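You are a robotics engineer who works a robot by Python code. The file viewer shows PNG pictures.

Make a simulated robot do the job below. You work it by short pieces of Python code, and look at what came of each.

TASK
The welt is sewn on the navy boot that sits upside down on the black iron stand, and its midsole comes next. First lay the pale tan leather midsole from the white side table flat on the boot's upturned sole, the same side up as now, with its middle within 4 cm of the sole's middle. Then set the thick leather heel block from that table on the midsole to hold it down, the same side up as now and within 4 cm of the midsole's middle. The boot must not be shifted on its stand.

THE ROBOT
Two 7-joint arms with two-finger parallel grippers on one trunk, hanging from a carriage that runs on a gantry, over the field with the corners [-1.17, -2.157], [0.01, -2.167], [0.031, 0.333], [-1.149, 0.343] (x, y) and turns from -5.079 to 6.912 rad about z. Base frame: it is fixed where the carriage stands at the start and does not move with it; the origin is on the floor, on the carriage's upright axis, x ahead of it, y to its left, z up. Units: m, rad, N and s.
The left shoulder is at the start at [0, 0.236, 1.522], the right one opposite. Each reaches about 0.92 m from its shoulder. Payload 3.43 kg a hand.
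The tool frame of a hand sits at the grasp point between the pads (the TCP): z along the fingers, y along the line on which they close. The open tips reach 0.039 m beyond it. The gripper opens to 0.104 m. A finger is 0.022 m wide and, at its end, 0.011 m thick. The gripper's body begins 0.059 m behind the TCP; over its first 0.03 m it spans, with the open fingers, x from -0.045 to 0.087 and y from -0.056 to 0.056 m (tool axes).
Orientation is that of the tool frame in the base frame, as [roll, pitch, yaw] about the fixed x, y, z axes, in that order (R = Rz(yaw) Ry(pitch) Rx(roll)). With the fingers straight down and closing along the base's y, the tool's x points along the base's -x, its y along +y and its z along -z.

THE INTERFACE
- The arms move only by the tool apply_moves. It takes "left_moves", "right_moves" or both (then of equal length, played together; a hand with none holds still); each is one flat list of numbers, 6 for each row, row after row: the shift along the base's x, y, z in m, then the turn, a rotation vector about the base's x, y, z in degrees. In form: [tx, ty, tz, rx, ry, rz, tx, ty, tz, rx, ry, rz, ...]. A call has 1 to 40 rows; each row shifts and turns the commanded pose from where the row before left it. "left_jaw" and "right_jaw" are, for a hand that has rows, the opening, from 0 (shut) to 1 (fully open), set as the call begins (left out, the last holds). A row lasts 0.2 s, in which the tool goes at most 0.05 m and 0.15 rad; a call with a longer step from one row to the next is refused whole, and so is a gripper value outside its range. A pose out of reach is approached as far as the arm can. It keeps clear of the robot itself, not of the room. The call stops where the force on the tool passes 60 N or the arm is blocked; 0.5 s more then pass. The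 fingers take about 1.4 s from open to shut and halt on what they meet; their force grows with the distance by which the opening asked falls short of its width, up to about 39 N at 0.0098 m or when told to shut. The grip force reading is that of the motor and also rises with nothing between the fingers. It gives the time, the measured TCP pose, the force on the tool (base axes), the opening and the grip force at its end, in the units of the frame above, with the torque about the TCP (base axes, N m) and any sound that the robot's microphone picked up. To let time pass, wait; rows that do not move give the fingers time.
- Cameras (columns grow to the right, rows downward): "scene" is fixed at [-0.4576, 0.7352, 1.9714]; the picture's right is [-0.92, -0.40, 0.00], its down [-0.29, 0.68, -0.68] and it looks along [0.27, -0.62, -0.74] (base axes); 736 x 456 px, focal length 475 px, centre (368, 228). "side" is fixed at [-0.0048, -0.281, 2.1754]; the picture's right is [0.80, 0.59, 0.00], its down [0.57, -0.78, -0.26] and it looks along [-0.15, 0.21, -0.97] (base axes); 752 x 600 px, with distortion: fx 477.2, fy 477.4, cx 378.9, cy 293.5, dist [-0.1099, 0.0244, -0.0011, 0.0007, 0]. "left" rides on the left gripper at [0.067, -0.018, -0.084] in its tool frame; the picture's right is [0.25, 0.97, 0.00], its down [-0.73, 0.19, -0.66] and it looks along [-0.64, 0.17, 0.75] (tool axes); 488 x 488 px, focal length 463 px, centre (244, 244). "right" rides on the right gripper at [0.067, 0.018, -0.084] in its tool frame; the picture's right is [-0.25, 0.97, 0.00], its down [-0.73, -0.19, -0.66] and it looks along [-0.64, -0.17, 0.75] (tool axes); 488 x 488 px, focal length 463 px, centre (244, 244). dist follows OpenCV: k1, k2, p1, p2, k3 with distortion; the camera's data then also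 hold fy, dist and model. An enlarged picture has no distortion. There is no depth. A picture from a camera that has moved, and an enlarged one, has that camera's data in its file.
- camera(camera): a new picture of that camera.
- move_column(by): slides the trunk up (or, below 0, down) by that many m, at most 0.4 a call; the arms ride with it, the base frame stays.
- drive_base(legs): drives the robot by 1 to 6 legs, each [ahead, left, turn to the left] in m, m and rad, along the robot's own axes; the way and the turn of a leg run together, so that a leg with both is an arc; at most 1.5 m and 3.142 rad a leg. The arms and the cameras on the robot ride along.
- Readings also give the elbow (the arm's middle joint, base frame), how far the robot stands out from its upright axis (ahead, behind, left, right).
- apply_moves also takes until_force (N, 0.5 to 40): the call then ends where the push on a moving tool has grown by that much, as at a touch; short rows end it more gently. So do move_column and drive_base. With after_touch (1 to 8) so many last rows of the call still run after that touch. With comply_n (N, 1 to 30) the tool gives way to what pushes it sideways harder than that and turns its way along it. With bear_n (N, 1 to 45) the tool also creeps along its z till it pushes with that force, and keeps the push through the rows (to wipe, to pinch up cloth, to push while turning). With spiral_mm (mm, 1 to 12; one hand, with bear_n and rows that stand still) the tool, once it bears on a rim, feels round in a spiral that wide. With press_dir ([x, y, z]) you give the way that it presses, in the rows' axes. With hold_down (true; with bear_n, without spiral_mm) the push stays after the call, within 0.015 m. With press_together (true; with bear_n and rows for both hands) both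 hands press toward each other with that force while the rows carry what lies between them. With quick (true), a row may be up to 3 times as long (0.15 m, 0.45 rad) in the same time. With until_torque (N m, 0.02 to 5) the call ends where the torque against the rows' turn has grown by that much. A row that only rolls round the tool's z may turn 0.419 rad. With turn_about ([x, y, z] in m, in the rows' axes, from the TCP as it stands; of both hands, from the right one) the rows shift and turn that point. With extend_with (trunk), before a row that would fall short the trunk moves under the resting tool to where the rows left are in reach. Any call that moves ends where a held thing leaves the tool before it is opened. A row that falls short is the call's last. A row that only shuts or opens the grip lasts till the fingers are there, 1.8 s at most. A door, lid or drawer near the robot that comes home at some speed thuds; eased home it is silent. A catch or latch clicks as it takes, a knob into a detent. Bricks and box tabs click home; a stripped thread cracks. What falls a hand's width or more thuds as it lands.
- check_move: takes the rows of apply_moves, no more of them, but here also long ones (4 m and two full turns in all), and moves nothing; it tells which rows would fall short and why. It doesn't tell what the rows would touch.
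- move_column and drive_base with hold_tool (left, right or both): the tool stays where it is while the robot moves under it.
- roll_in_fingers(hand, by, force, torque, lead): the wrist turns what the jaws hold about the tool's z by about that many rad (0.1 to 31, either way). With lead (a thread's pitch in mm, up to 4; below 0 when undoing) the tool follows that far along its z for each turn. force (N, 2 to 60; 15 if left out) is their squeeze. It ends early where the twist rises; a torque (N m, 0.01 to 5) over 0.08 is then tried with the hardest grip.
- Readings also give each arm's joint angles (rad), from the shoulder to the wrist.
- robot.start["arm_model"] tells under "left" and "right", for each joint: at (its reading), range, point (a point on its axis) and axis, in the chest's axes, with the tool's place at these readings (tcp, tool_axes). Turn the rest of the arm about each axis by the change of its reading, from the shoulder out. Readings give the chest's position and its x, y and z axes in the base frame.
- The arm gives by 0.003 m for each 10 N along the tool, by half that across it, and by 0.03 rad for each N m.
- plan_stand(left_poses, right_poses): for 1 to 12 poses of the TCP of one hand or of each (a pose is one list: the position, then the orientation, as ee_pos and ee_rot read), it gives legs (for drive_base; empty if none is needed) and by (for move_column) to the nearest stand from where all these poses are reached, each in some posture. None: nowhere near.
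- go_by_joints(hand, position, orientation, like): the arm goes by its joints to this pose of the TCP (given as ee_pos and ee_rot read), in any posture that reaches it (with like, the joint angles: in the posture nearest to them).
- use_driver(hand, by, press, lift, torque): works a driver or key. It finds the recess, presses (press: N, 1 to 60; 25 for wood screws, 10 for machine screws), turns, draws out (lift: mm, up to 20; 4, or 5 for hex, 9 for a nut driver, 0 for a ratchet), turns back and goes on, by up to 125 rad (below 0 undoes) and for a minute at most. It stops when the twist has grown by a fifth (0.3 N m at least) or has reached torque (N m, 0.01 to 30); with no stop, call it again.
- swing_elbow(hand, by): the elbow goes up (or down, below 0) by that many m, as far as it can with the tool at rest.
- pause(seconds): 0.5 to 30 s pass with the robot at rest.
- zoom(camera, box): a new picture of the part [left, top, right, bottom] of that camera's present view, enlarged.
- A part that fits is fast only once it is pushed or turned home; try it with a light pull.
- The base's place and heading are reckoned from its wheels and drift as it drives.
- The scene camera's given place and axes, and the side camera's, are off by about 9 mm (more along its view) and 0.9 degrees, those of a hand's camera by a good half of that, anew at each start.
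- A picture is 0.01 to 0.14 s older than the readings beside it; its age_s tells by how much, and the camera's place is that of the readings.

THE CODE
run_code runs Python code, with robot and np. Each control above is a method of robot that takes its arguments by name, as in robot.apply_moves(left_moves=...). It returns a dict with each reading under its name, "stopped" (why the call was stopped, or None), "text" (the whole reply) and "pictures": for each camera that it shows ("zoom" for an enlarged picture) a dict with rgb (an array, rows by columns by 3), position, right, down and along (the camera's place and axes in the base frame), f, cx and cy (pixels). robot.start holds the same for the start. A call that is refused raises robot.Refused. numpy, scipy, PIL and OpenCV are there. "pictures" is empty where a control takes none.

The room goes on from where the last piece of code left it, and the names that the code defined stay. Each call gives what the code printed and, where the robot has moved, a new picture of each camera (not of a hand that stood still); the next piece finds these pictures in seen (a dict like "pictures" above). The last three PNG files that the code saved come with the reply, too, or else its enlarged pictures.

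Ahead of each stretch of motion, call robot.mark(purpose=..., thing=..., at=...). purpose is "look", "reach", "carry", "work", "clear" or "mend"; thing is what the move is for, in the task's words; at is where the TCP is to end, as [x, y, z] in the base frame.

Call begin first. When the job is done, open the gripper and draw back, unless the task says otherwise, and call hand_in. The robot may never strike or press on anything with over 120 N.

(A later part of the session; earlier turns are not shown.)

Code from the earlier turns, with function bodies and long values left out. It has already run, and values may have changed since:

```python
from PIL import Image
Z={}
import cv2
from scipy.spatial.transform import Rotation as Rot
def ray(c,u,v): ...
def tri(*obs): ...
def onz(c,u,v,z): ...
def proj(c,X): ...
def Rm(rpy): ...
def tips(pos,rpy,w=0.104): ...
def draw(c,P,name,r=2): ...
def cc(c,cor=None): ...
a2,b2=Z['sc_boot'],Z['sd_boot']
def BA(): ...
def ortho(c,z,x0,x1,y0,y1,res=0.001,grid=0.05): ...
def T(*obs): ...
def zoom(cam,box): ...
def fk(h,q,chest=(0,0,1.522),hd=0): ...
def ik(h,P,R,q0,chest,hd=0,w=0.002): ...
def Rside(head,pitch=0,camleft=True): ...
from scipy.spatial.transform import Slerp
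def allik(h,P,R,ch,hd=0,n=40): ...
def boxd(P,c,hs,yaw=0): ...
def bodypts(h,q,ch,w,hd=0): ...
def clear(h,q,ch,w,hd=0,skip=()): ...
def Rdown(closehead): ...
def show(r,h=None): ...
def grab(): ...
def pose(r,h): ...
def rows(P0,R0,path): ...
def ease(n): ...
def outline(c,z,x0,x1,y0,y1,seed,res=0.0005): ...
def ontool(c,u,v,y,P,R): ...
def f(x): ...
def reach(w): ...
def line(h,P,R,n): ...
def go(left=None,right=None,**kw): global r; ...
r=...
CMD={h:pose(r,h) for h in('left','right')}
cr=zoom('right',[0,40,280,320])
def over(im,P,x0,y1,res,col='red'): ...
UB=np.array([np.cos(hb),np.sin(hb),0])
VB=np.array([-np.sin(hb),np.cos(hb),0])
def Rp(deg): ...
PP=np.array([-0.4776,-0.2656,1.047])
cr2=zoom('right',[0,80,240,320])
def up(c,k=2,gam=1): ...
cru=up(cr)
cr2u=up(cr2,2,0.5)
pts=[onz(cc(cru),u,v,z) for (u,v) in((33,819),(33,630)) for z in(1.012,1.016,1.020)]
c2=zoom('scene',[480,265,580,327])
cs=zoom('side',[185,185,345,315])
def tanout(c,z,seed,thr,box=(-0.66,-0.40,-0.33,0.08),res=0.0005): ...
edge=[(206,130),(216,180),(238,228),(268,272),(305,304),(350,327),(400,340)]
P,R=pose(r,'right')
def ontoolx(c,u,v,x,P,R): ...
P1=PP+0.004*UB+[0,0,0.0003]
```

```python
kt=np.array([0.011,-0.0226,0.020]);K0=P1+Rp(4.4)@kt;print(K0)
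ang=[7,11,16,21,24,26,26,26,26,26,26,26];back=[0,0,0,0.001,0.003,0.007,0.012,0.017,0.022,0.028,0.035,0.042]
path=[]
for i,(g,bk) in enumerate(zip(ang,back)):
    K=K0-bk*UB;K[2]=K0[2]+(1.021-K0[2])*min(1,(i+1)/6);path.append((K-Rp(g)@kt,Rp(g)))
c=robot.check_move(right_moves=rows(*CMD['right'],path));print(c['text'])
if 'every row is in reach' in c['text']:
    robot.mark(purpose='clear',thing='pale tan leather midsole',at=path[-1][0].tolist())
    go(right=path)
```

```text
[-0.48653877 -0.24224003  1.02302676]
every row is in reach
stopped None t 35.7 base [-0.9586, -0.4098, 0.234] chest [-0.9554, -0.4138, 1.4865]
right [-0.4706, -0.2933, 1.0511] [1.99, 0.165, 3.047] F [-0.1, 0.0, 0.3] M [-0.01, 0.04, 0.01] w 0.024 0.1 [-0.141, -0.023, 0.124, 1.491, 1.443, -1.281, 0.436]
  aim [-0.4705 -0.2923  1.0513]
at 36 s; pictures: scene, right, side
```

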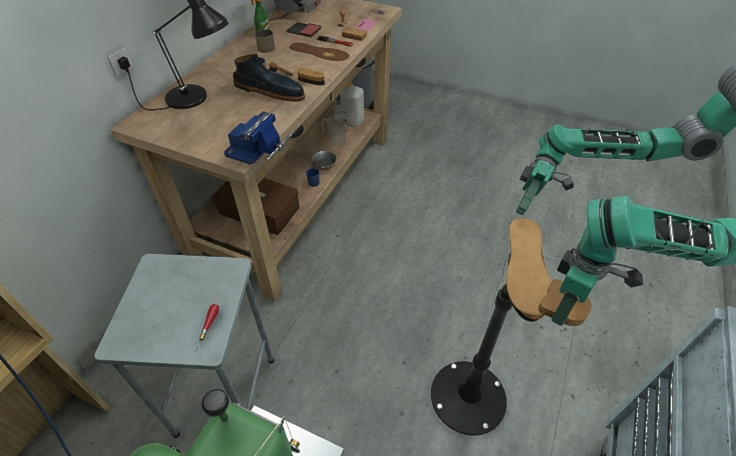

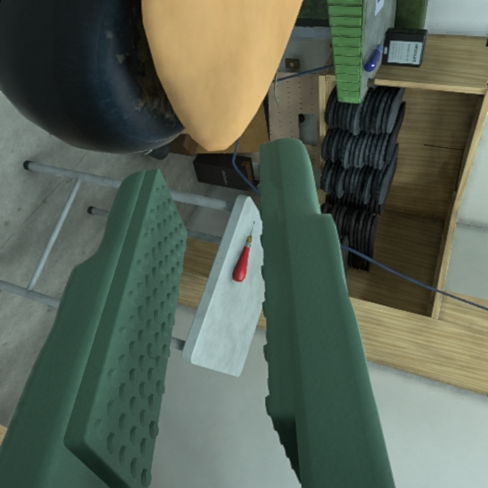

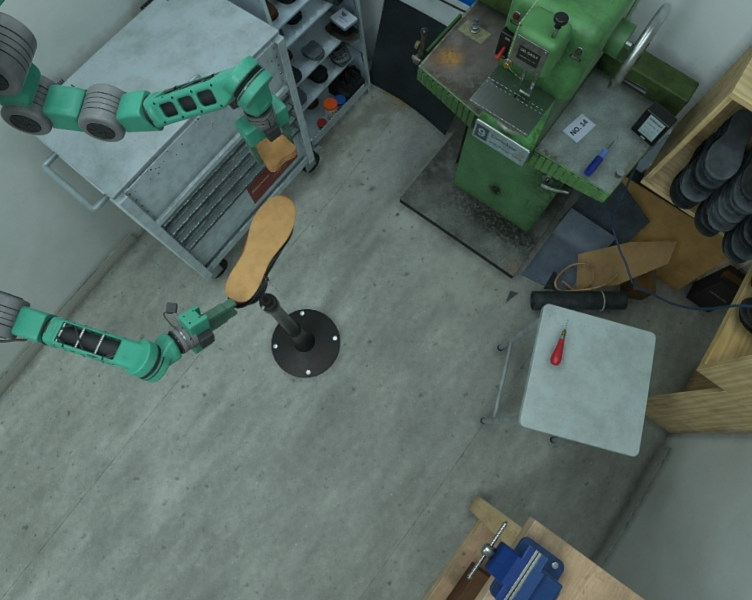

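```python
S8=grab()
cs=zoom('side',[185,185,345,315]);c2=zoom('scene',[440,210,630,330])
for z in(1.02,1.024,1.028):
  for c in(cs,c2):
    o=tanout(c,z,(-0.53,-0.08),90);u=o@UB[:2];v=o@VB[:2]
    print(z,c['cam'],'u',u.min().round(4),u.max().round(4),'v heel',v[u<-0.06].min().round(4),v[u<-0.06].max().round(4),'v fore',v[(u>0.05)&(u<0.1)].min().round(4),v[(u>0.05)&(u<0.1)].max().round(4))
o=tanout(cs,1.024,(-0.53,-0.08),90);u=o@UB[:2];v=o@VB[:2]
MID=UB*(u.min()+u.max())/2+VB*(v.min()+v.max())/2;print('middle',MID);O8=o
Image.fromarray(over(ortho(b2,1.016,-0.66,-0.38,-0.33,0.1,0.0007,0.05),o,-0.66,0.1,0.0007)).save('a.png')
Image.fromarray(c2['rgb']).save('b.png');Image.fromarray(cs['rgb']).save('c.png')
```

```text
1.02 side u -0.1273 0.1797 v heel 0.4923 0.5765 v fore 0.478 0.5883
1.02 scene u -0.1338 0.1788 v heel 0.4917 0.5762 v fore 0.4775 0.6137
1.024 side u -0.1278 0.178 v heel 0.4909 0.5748 v fore 0.4767 0.5865
1.024 scene u -0.1297 0.1816 v heel 0.4907 0.5748 v fore 0.4766 0.6123
1.028 side u -0.1285 0.1766 v heel 0.4894 0.5731 v fore 0.4753 0.5848
1.028 scene u -0.1257 0.1844 v heel 0.4898 0.5735 v fore 0.4756 0.611
middle [-0.51997844 -0.11332435  0.        ]
at 36 s; pictures: a.png, b.png, c.png
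```

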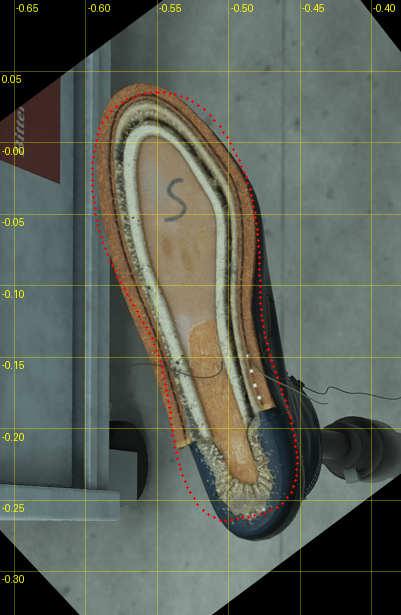

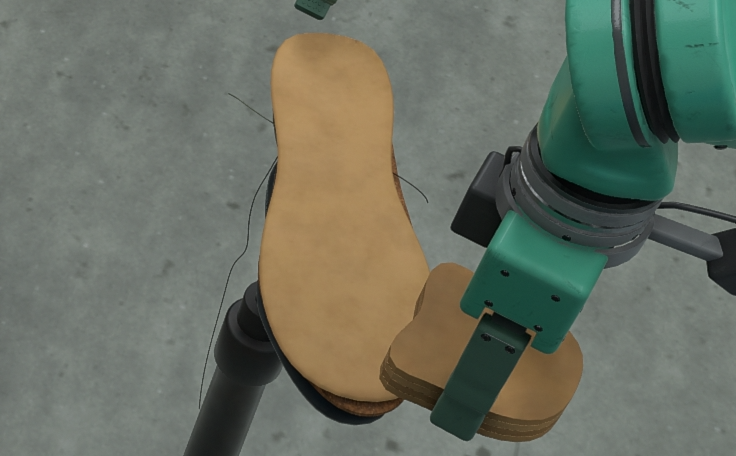

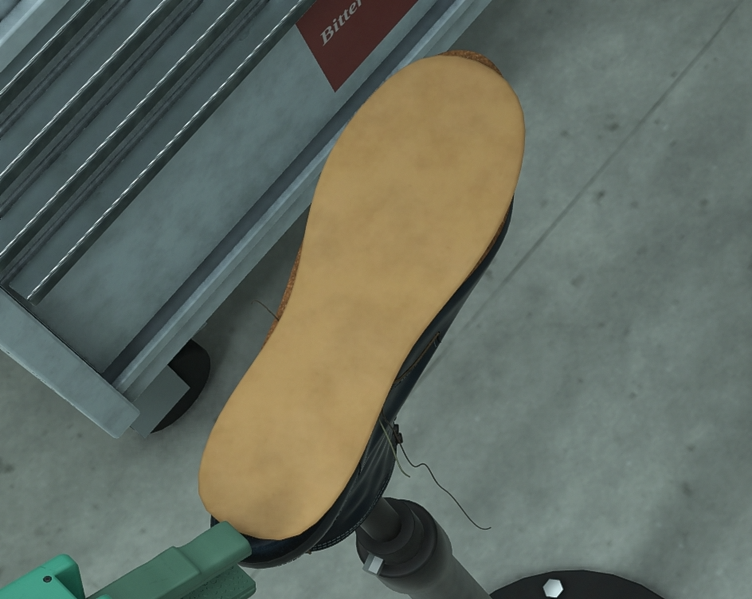

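```python
PB=np.array([-0.521,-0.110,1.066]);RB=Rdown(77.5)
P0,R0=CMD['left'];sl=Slerp([0,1],Rot.from_matrix([R0,RB]));pl=[]
for t in ease(10):
    s=1-(1-t)**1.5;P=P0+(PB-P0)*s;P[2]=P0[2]+(1.079-P0[2])*t**1.3;pl.append((P,sl(min(t,1)).as_matrix()))
pr=line('right',CMD['right'][0]+[-0.03,-0.12,0.06],CMD['right'][1],10)
c=robot.check_move(left_moves=rows(*CMD['left'],pl),right_moves=rows(*CMD['right'],pr));print(c['text'])
if 'every row is in reach' in c['text']:
    robot.mark(purpose='carry',thing='thick leather heel block',at=PB.tolist())
    go(left=pl,right=pr,right_jaw=1.0)
    if r['stopped'] is None:
        go(left=[(np.array([PB[0],PB[1],z]),RB) for z in np.concatenate([[1.075,1.072],np.arange(1.070,1.0575,-0.0015)])],until_force=3)
```

```text
every row is in reach
stopped None t 38.2 base [-0.9586, -0.4098, 0.234] chest [-0.9554, -0.4137, 1.4868]
left [-0.5209, -0.1105, 1.0795] [-3.14, 0.001, 2.925] F [-1.0, 0.1, -1.0] M [-0.04, -0.01, -0.01] w 0.0825 32.7 [-0.084, -0.154, 0.974, 0.984, 2.323, 2.269, 1.955]
  aim [-0.521 -0.11   1.079]
stopped None t 38.2 base [-0.9586, -0.4098, 0.234] chest [-0.9554, -0.4137, 1.4868]
right [-0.5001, -0.411, 1.1119] [1.994, 0.167, 3.049] F [0.1, 0.0, 0.3] M [0.0, 0.0, -0.01] w 0.1036 0.1 [0.133, -0.255, 0.234, 1.777, 1.62, -1.689, 0.611]
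  aim [-0.5005 -0.4123  1.1113]
stopped stopped in row 9 (left hand): the force on the tool changed by as much as was asked; the commanded pose now lies on the row's line, as far along as the tool got t 40.4 base [-0.9586, -0.4098, 0.234] chest [-0.9554, -0.4137, 1.4868]
left [-0.5216, -0.1097, 1.0664] [-3.136, 0.003, 2.923] F [-1.0, -0.2, 0.6] M [-0.07, -0.01, -0.01] w 0.0825 32.9 [-0.082, -0.143, 0.937, 0.984, 2.353, 2.225, 1.979]
  aim [-0.521 -0.11   1.058]
at 40 s; pictures: scene, right, left, side
```

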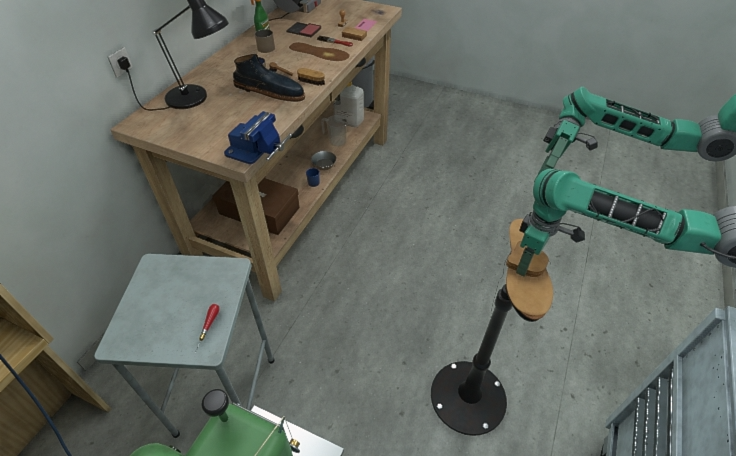

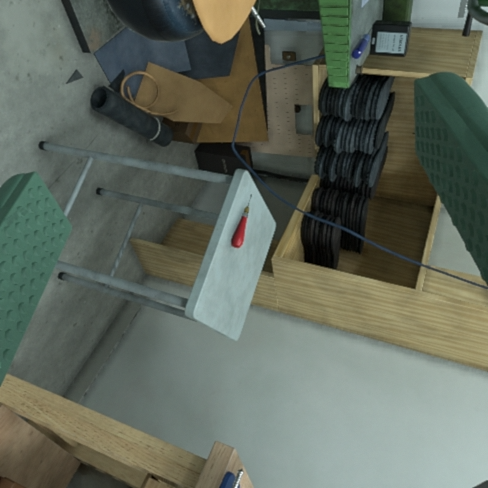

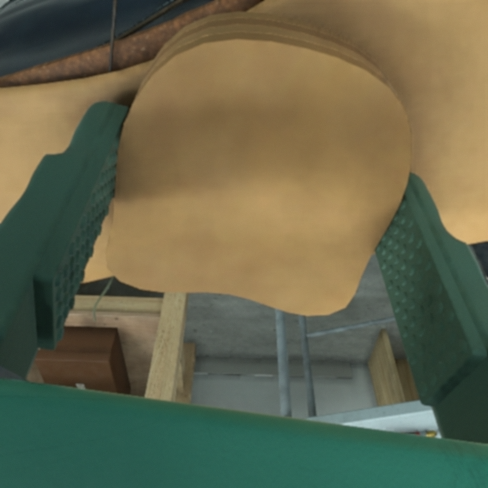

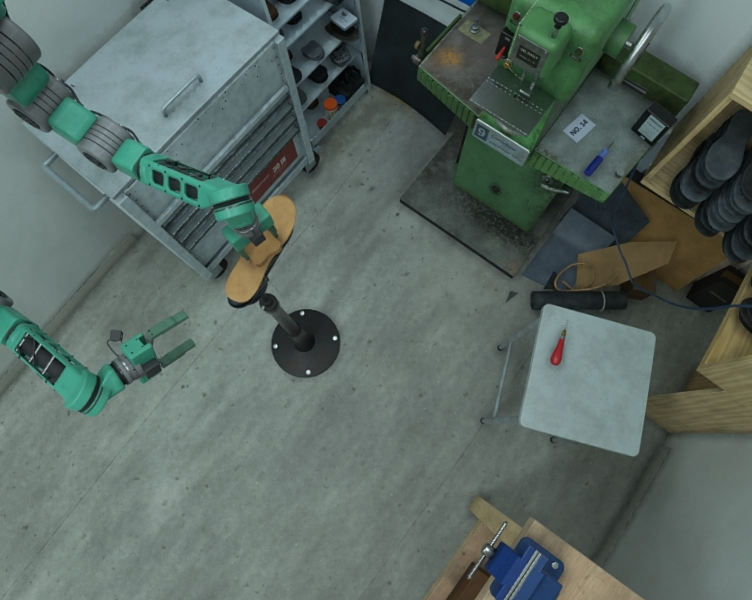

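```python
P0,R0=CMD['left'];PE=P0+np.array([-0.12,0.03,0.13])
robot.mark(purpose='clear',thing='thick leather heel block',at=PE.tolist())
go(left=[(P0,R0)],left_jaw=0.94)
if r['left_grip_width']>0.093:
    pl=[]
    for t in ease(10):
        s=max(0,(t-0.25)/0.75)**1.6;P=P0+(PE-P0)*s;P[2]=P0[2]+0.13*(1-(1-min(t,1))**1.5);pl.append((P,R0))
    go(left=pl,left_jaw=1.0)
cs=zoom('side',[185,185,345,315]);c2=zoom('scene',[440,210,630,330])
Image.fromarray(np.hstack([over(ortho(c,1.025,-0.66,-0.38,-0.33,0.1,0.0007,0.05),O8,-0.66,0.1,0.0007) for c in(cs,c2)]+[ortho(c,1.047,-0.66,-0.38,-0.33,0.1,0.0007,0.02) for c in(cs,c2)])).save('a.png')
Image.fromarray(np.hstack([Z['sc_boot']['rgb'][:,150:500],c2['rgb'][:,150:500]])).save('b.png')
Image.fromarray(np.hstack([Z['sd_boot']['rgb'][:,150:560],cs['rgb'][:,150:560]])).save('c.png')
```

```text
stopped None t 41.4 base [-0.9586, -0.4098, 0.234] chest [-0.9554, -0.4137, 1.4868]
left [-0.5215, -0.11, 1.0663] [3.139, -0.004, 2.923] F [-0.2, 0.7, 0.8] M [0.02, -0.03, 0.02] w 0.097 0.2 [-0.086, -0.141, 0.939, 0.981, 2.342, 2.227, 1.981]
  aim [-0.5216 -0.1097  1.0664]
stopped None t 43.9 base [-0.9586, -0.4098, 0.234] chest [-0.9553, -0.4137, 1.4868]
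left [-0.6408, -0.0793, 1.1958] [3.137, -0.002, 2.923] F [-0.3, 0.2, 0.7] M [0.01, 0.02, 0.04] w 0.1041 0.1 [0.038, -0.745, 1.522, 1.251, 1.951, 2.74, 1.464]
  aim [-0.6416 -0.0797  1.1964]
at 44 s; pictures: scene, left, side, a.png, b.png, c.png
```

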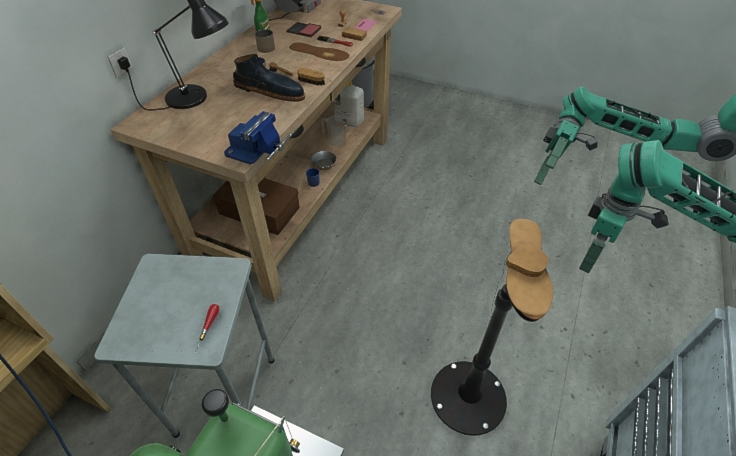

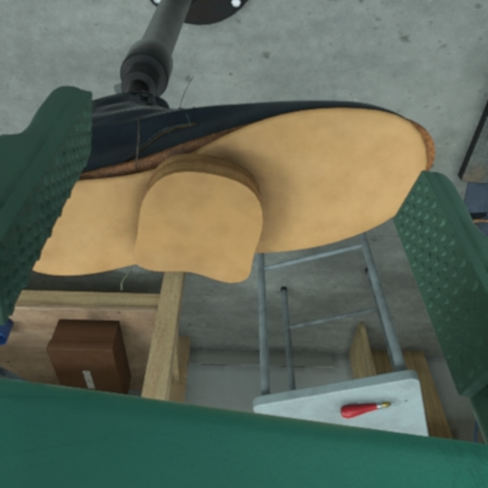

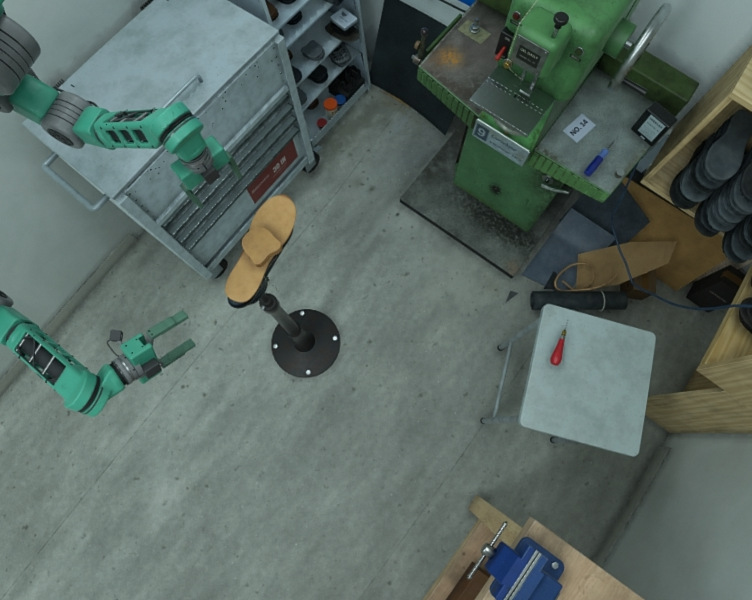

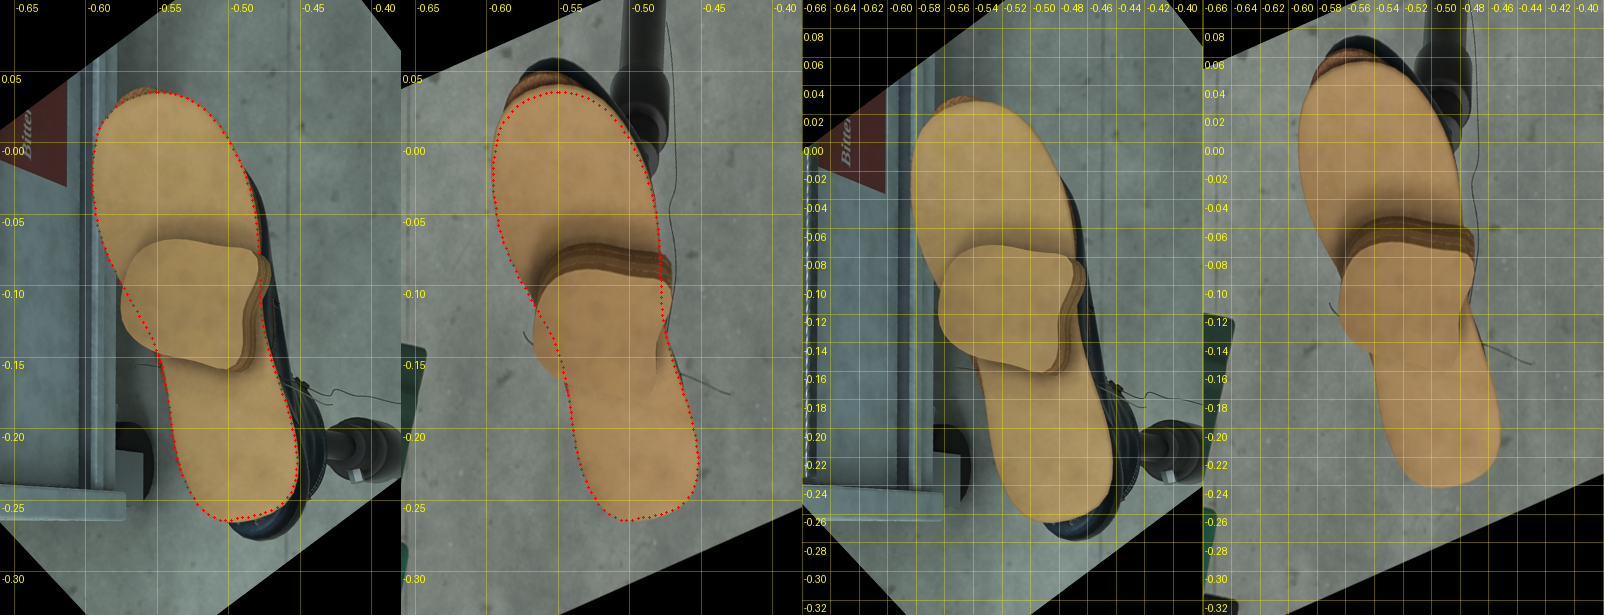

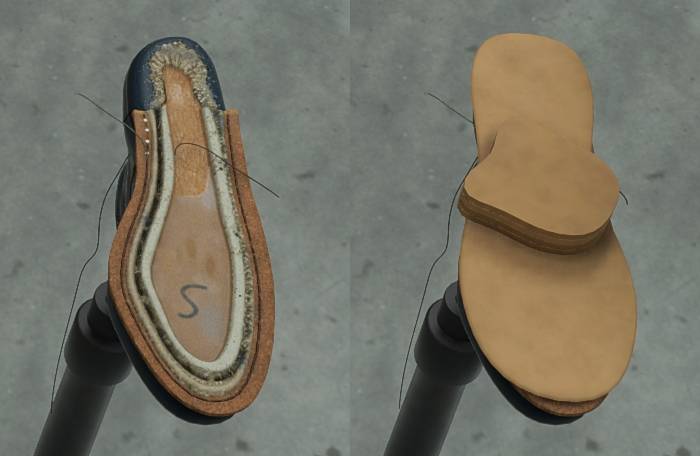

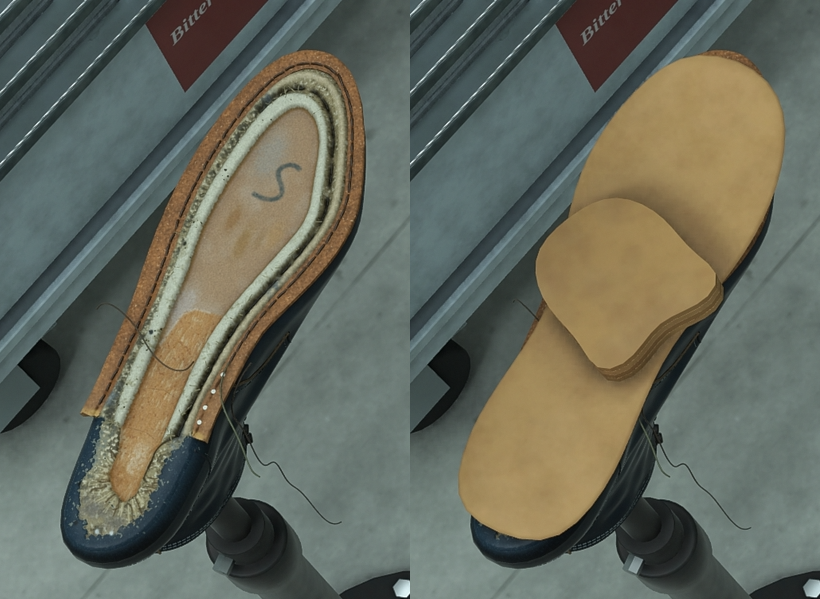

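Request:
hand_in()

```text
Handed in.
```

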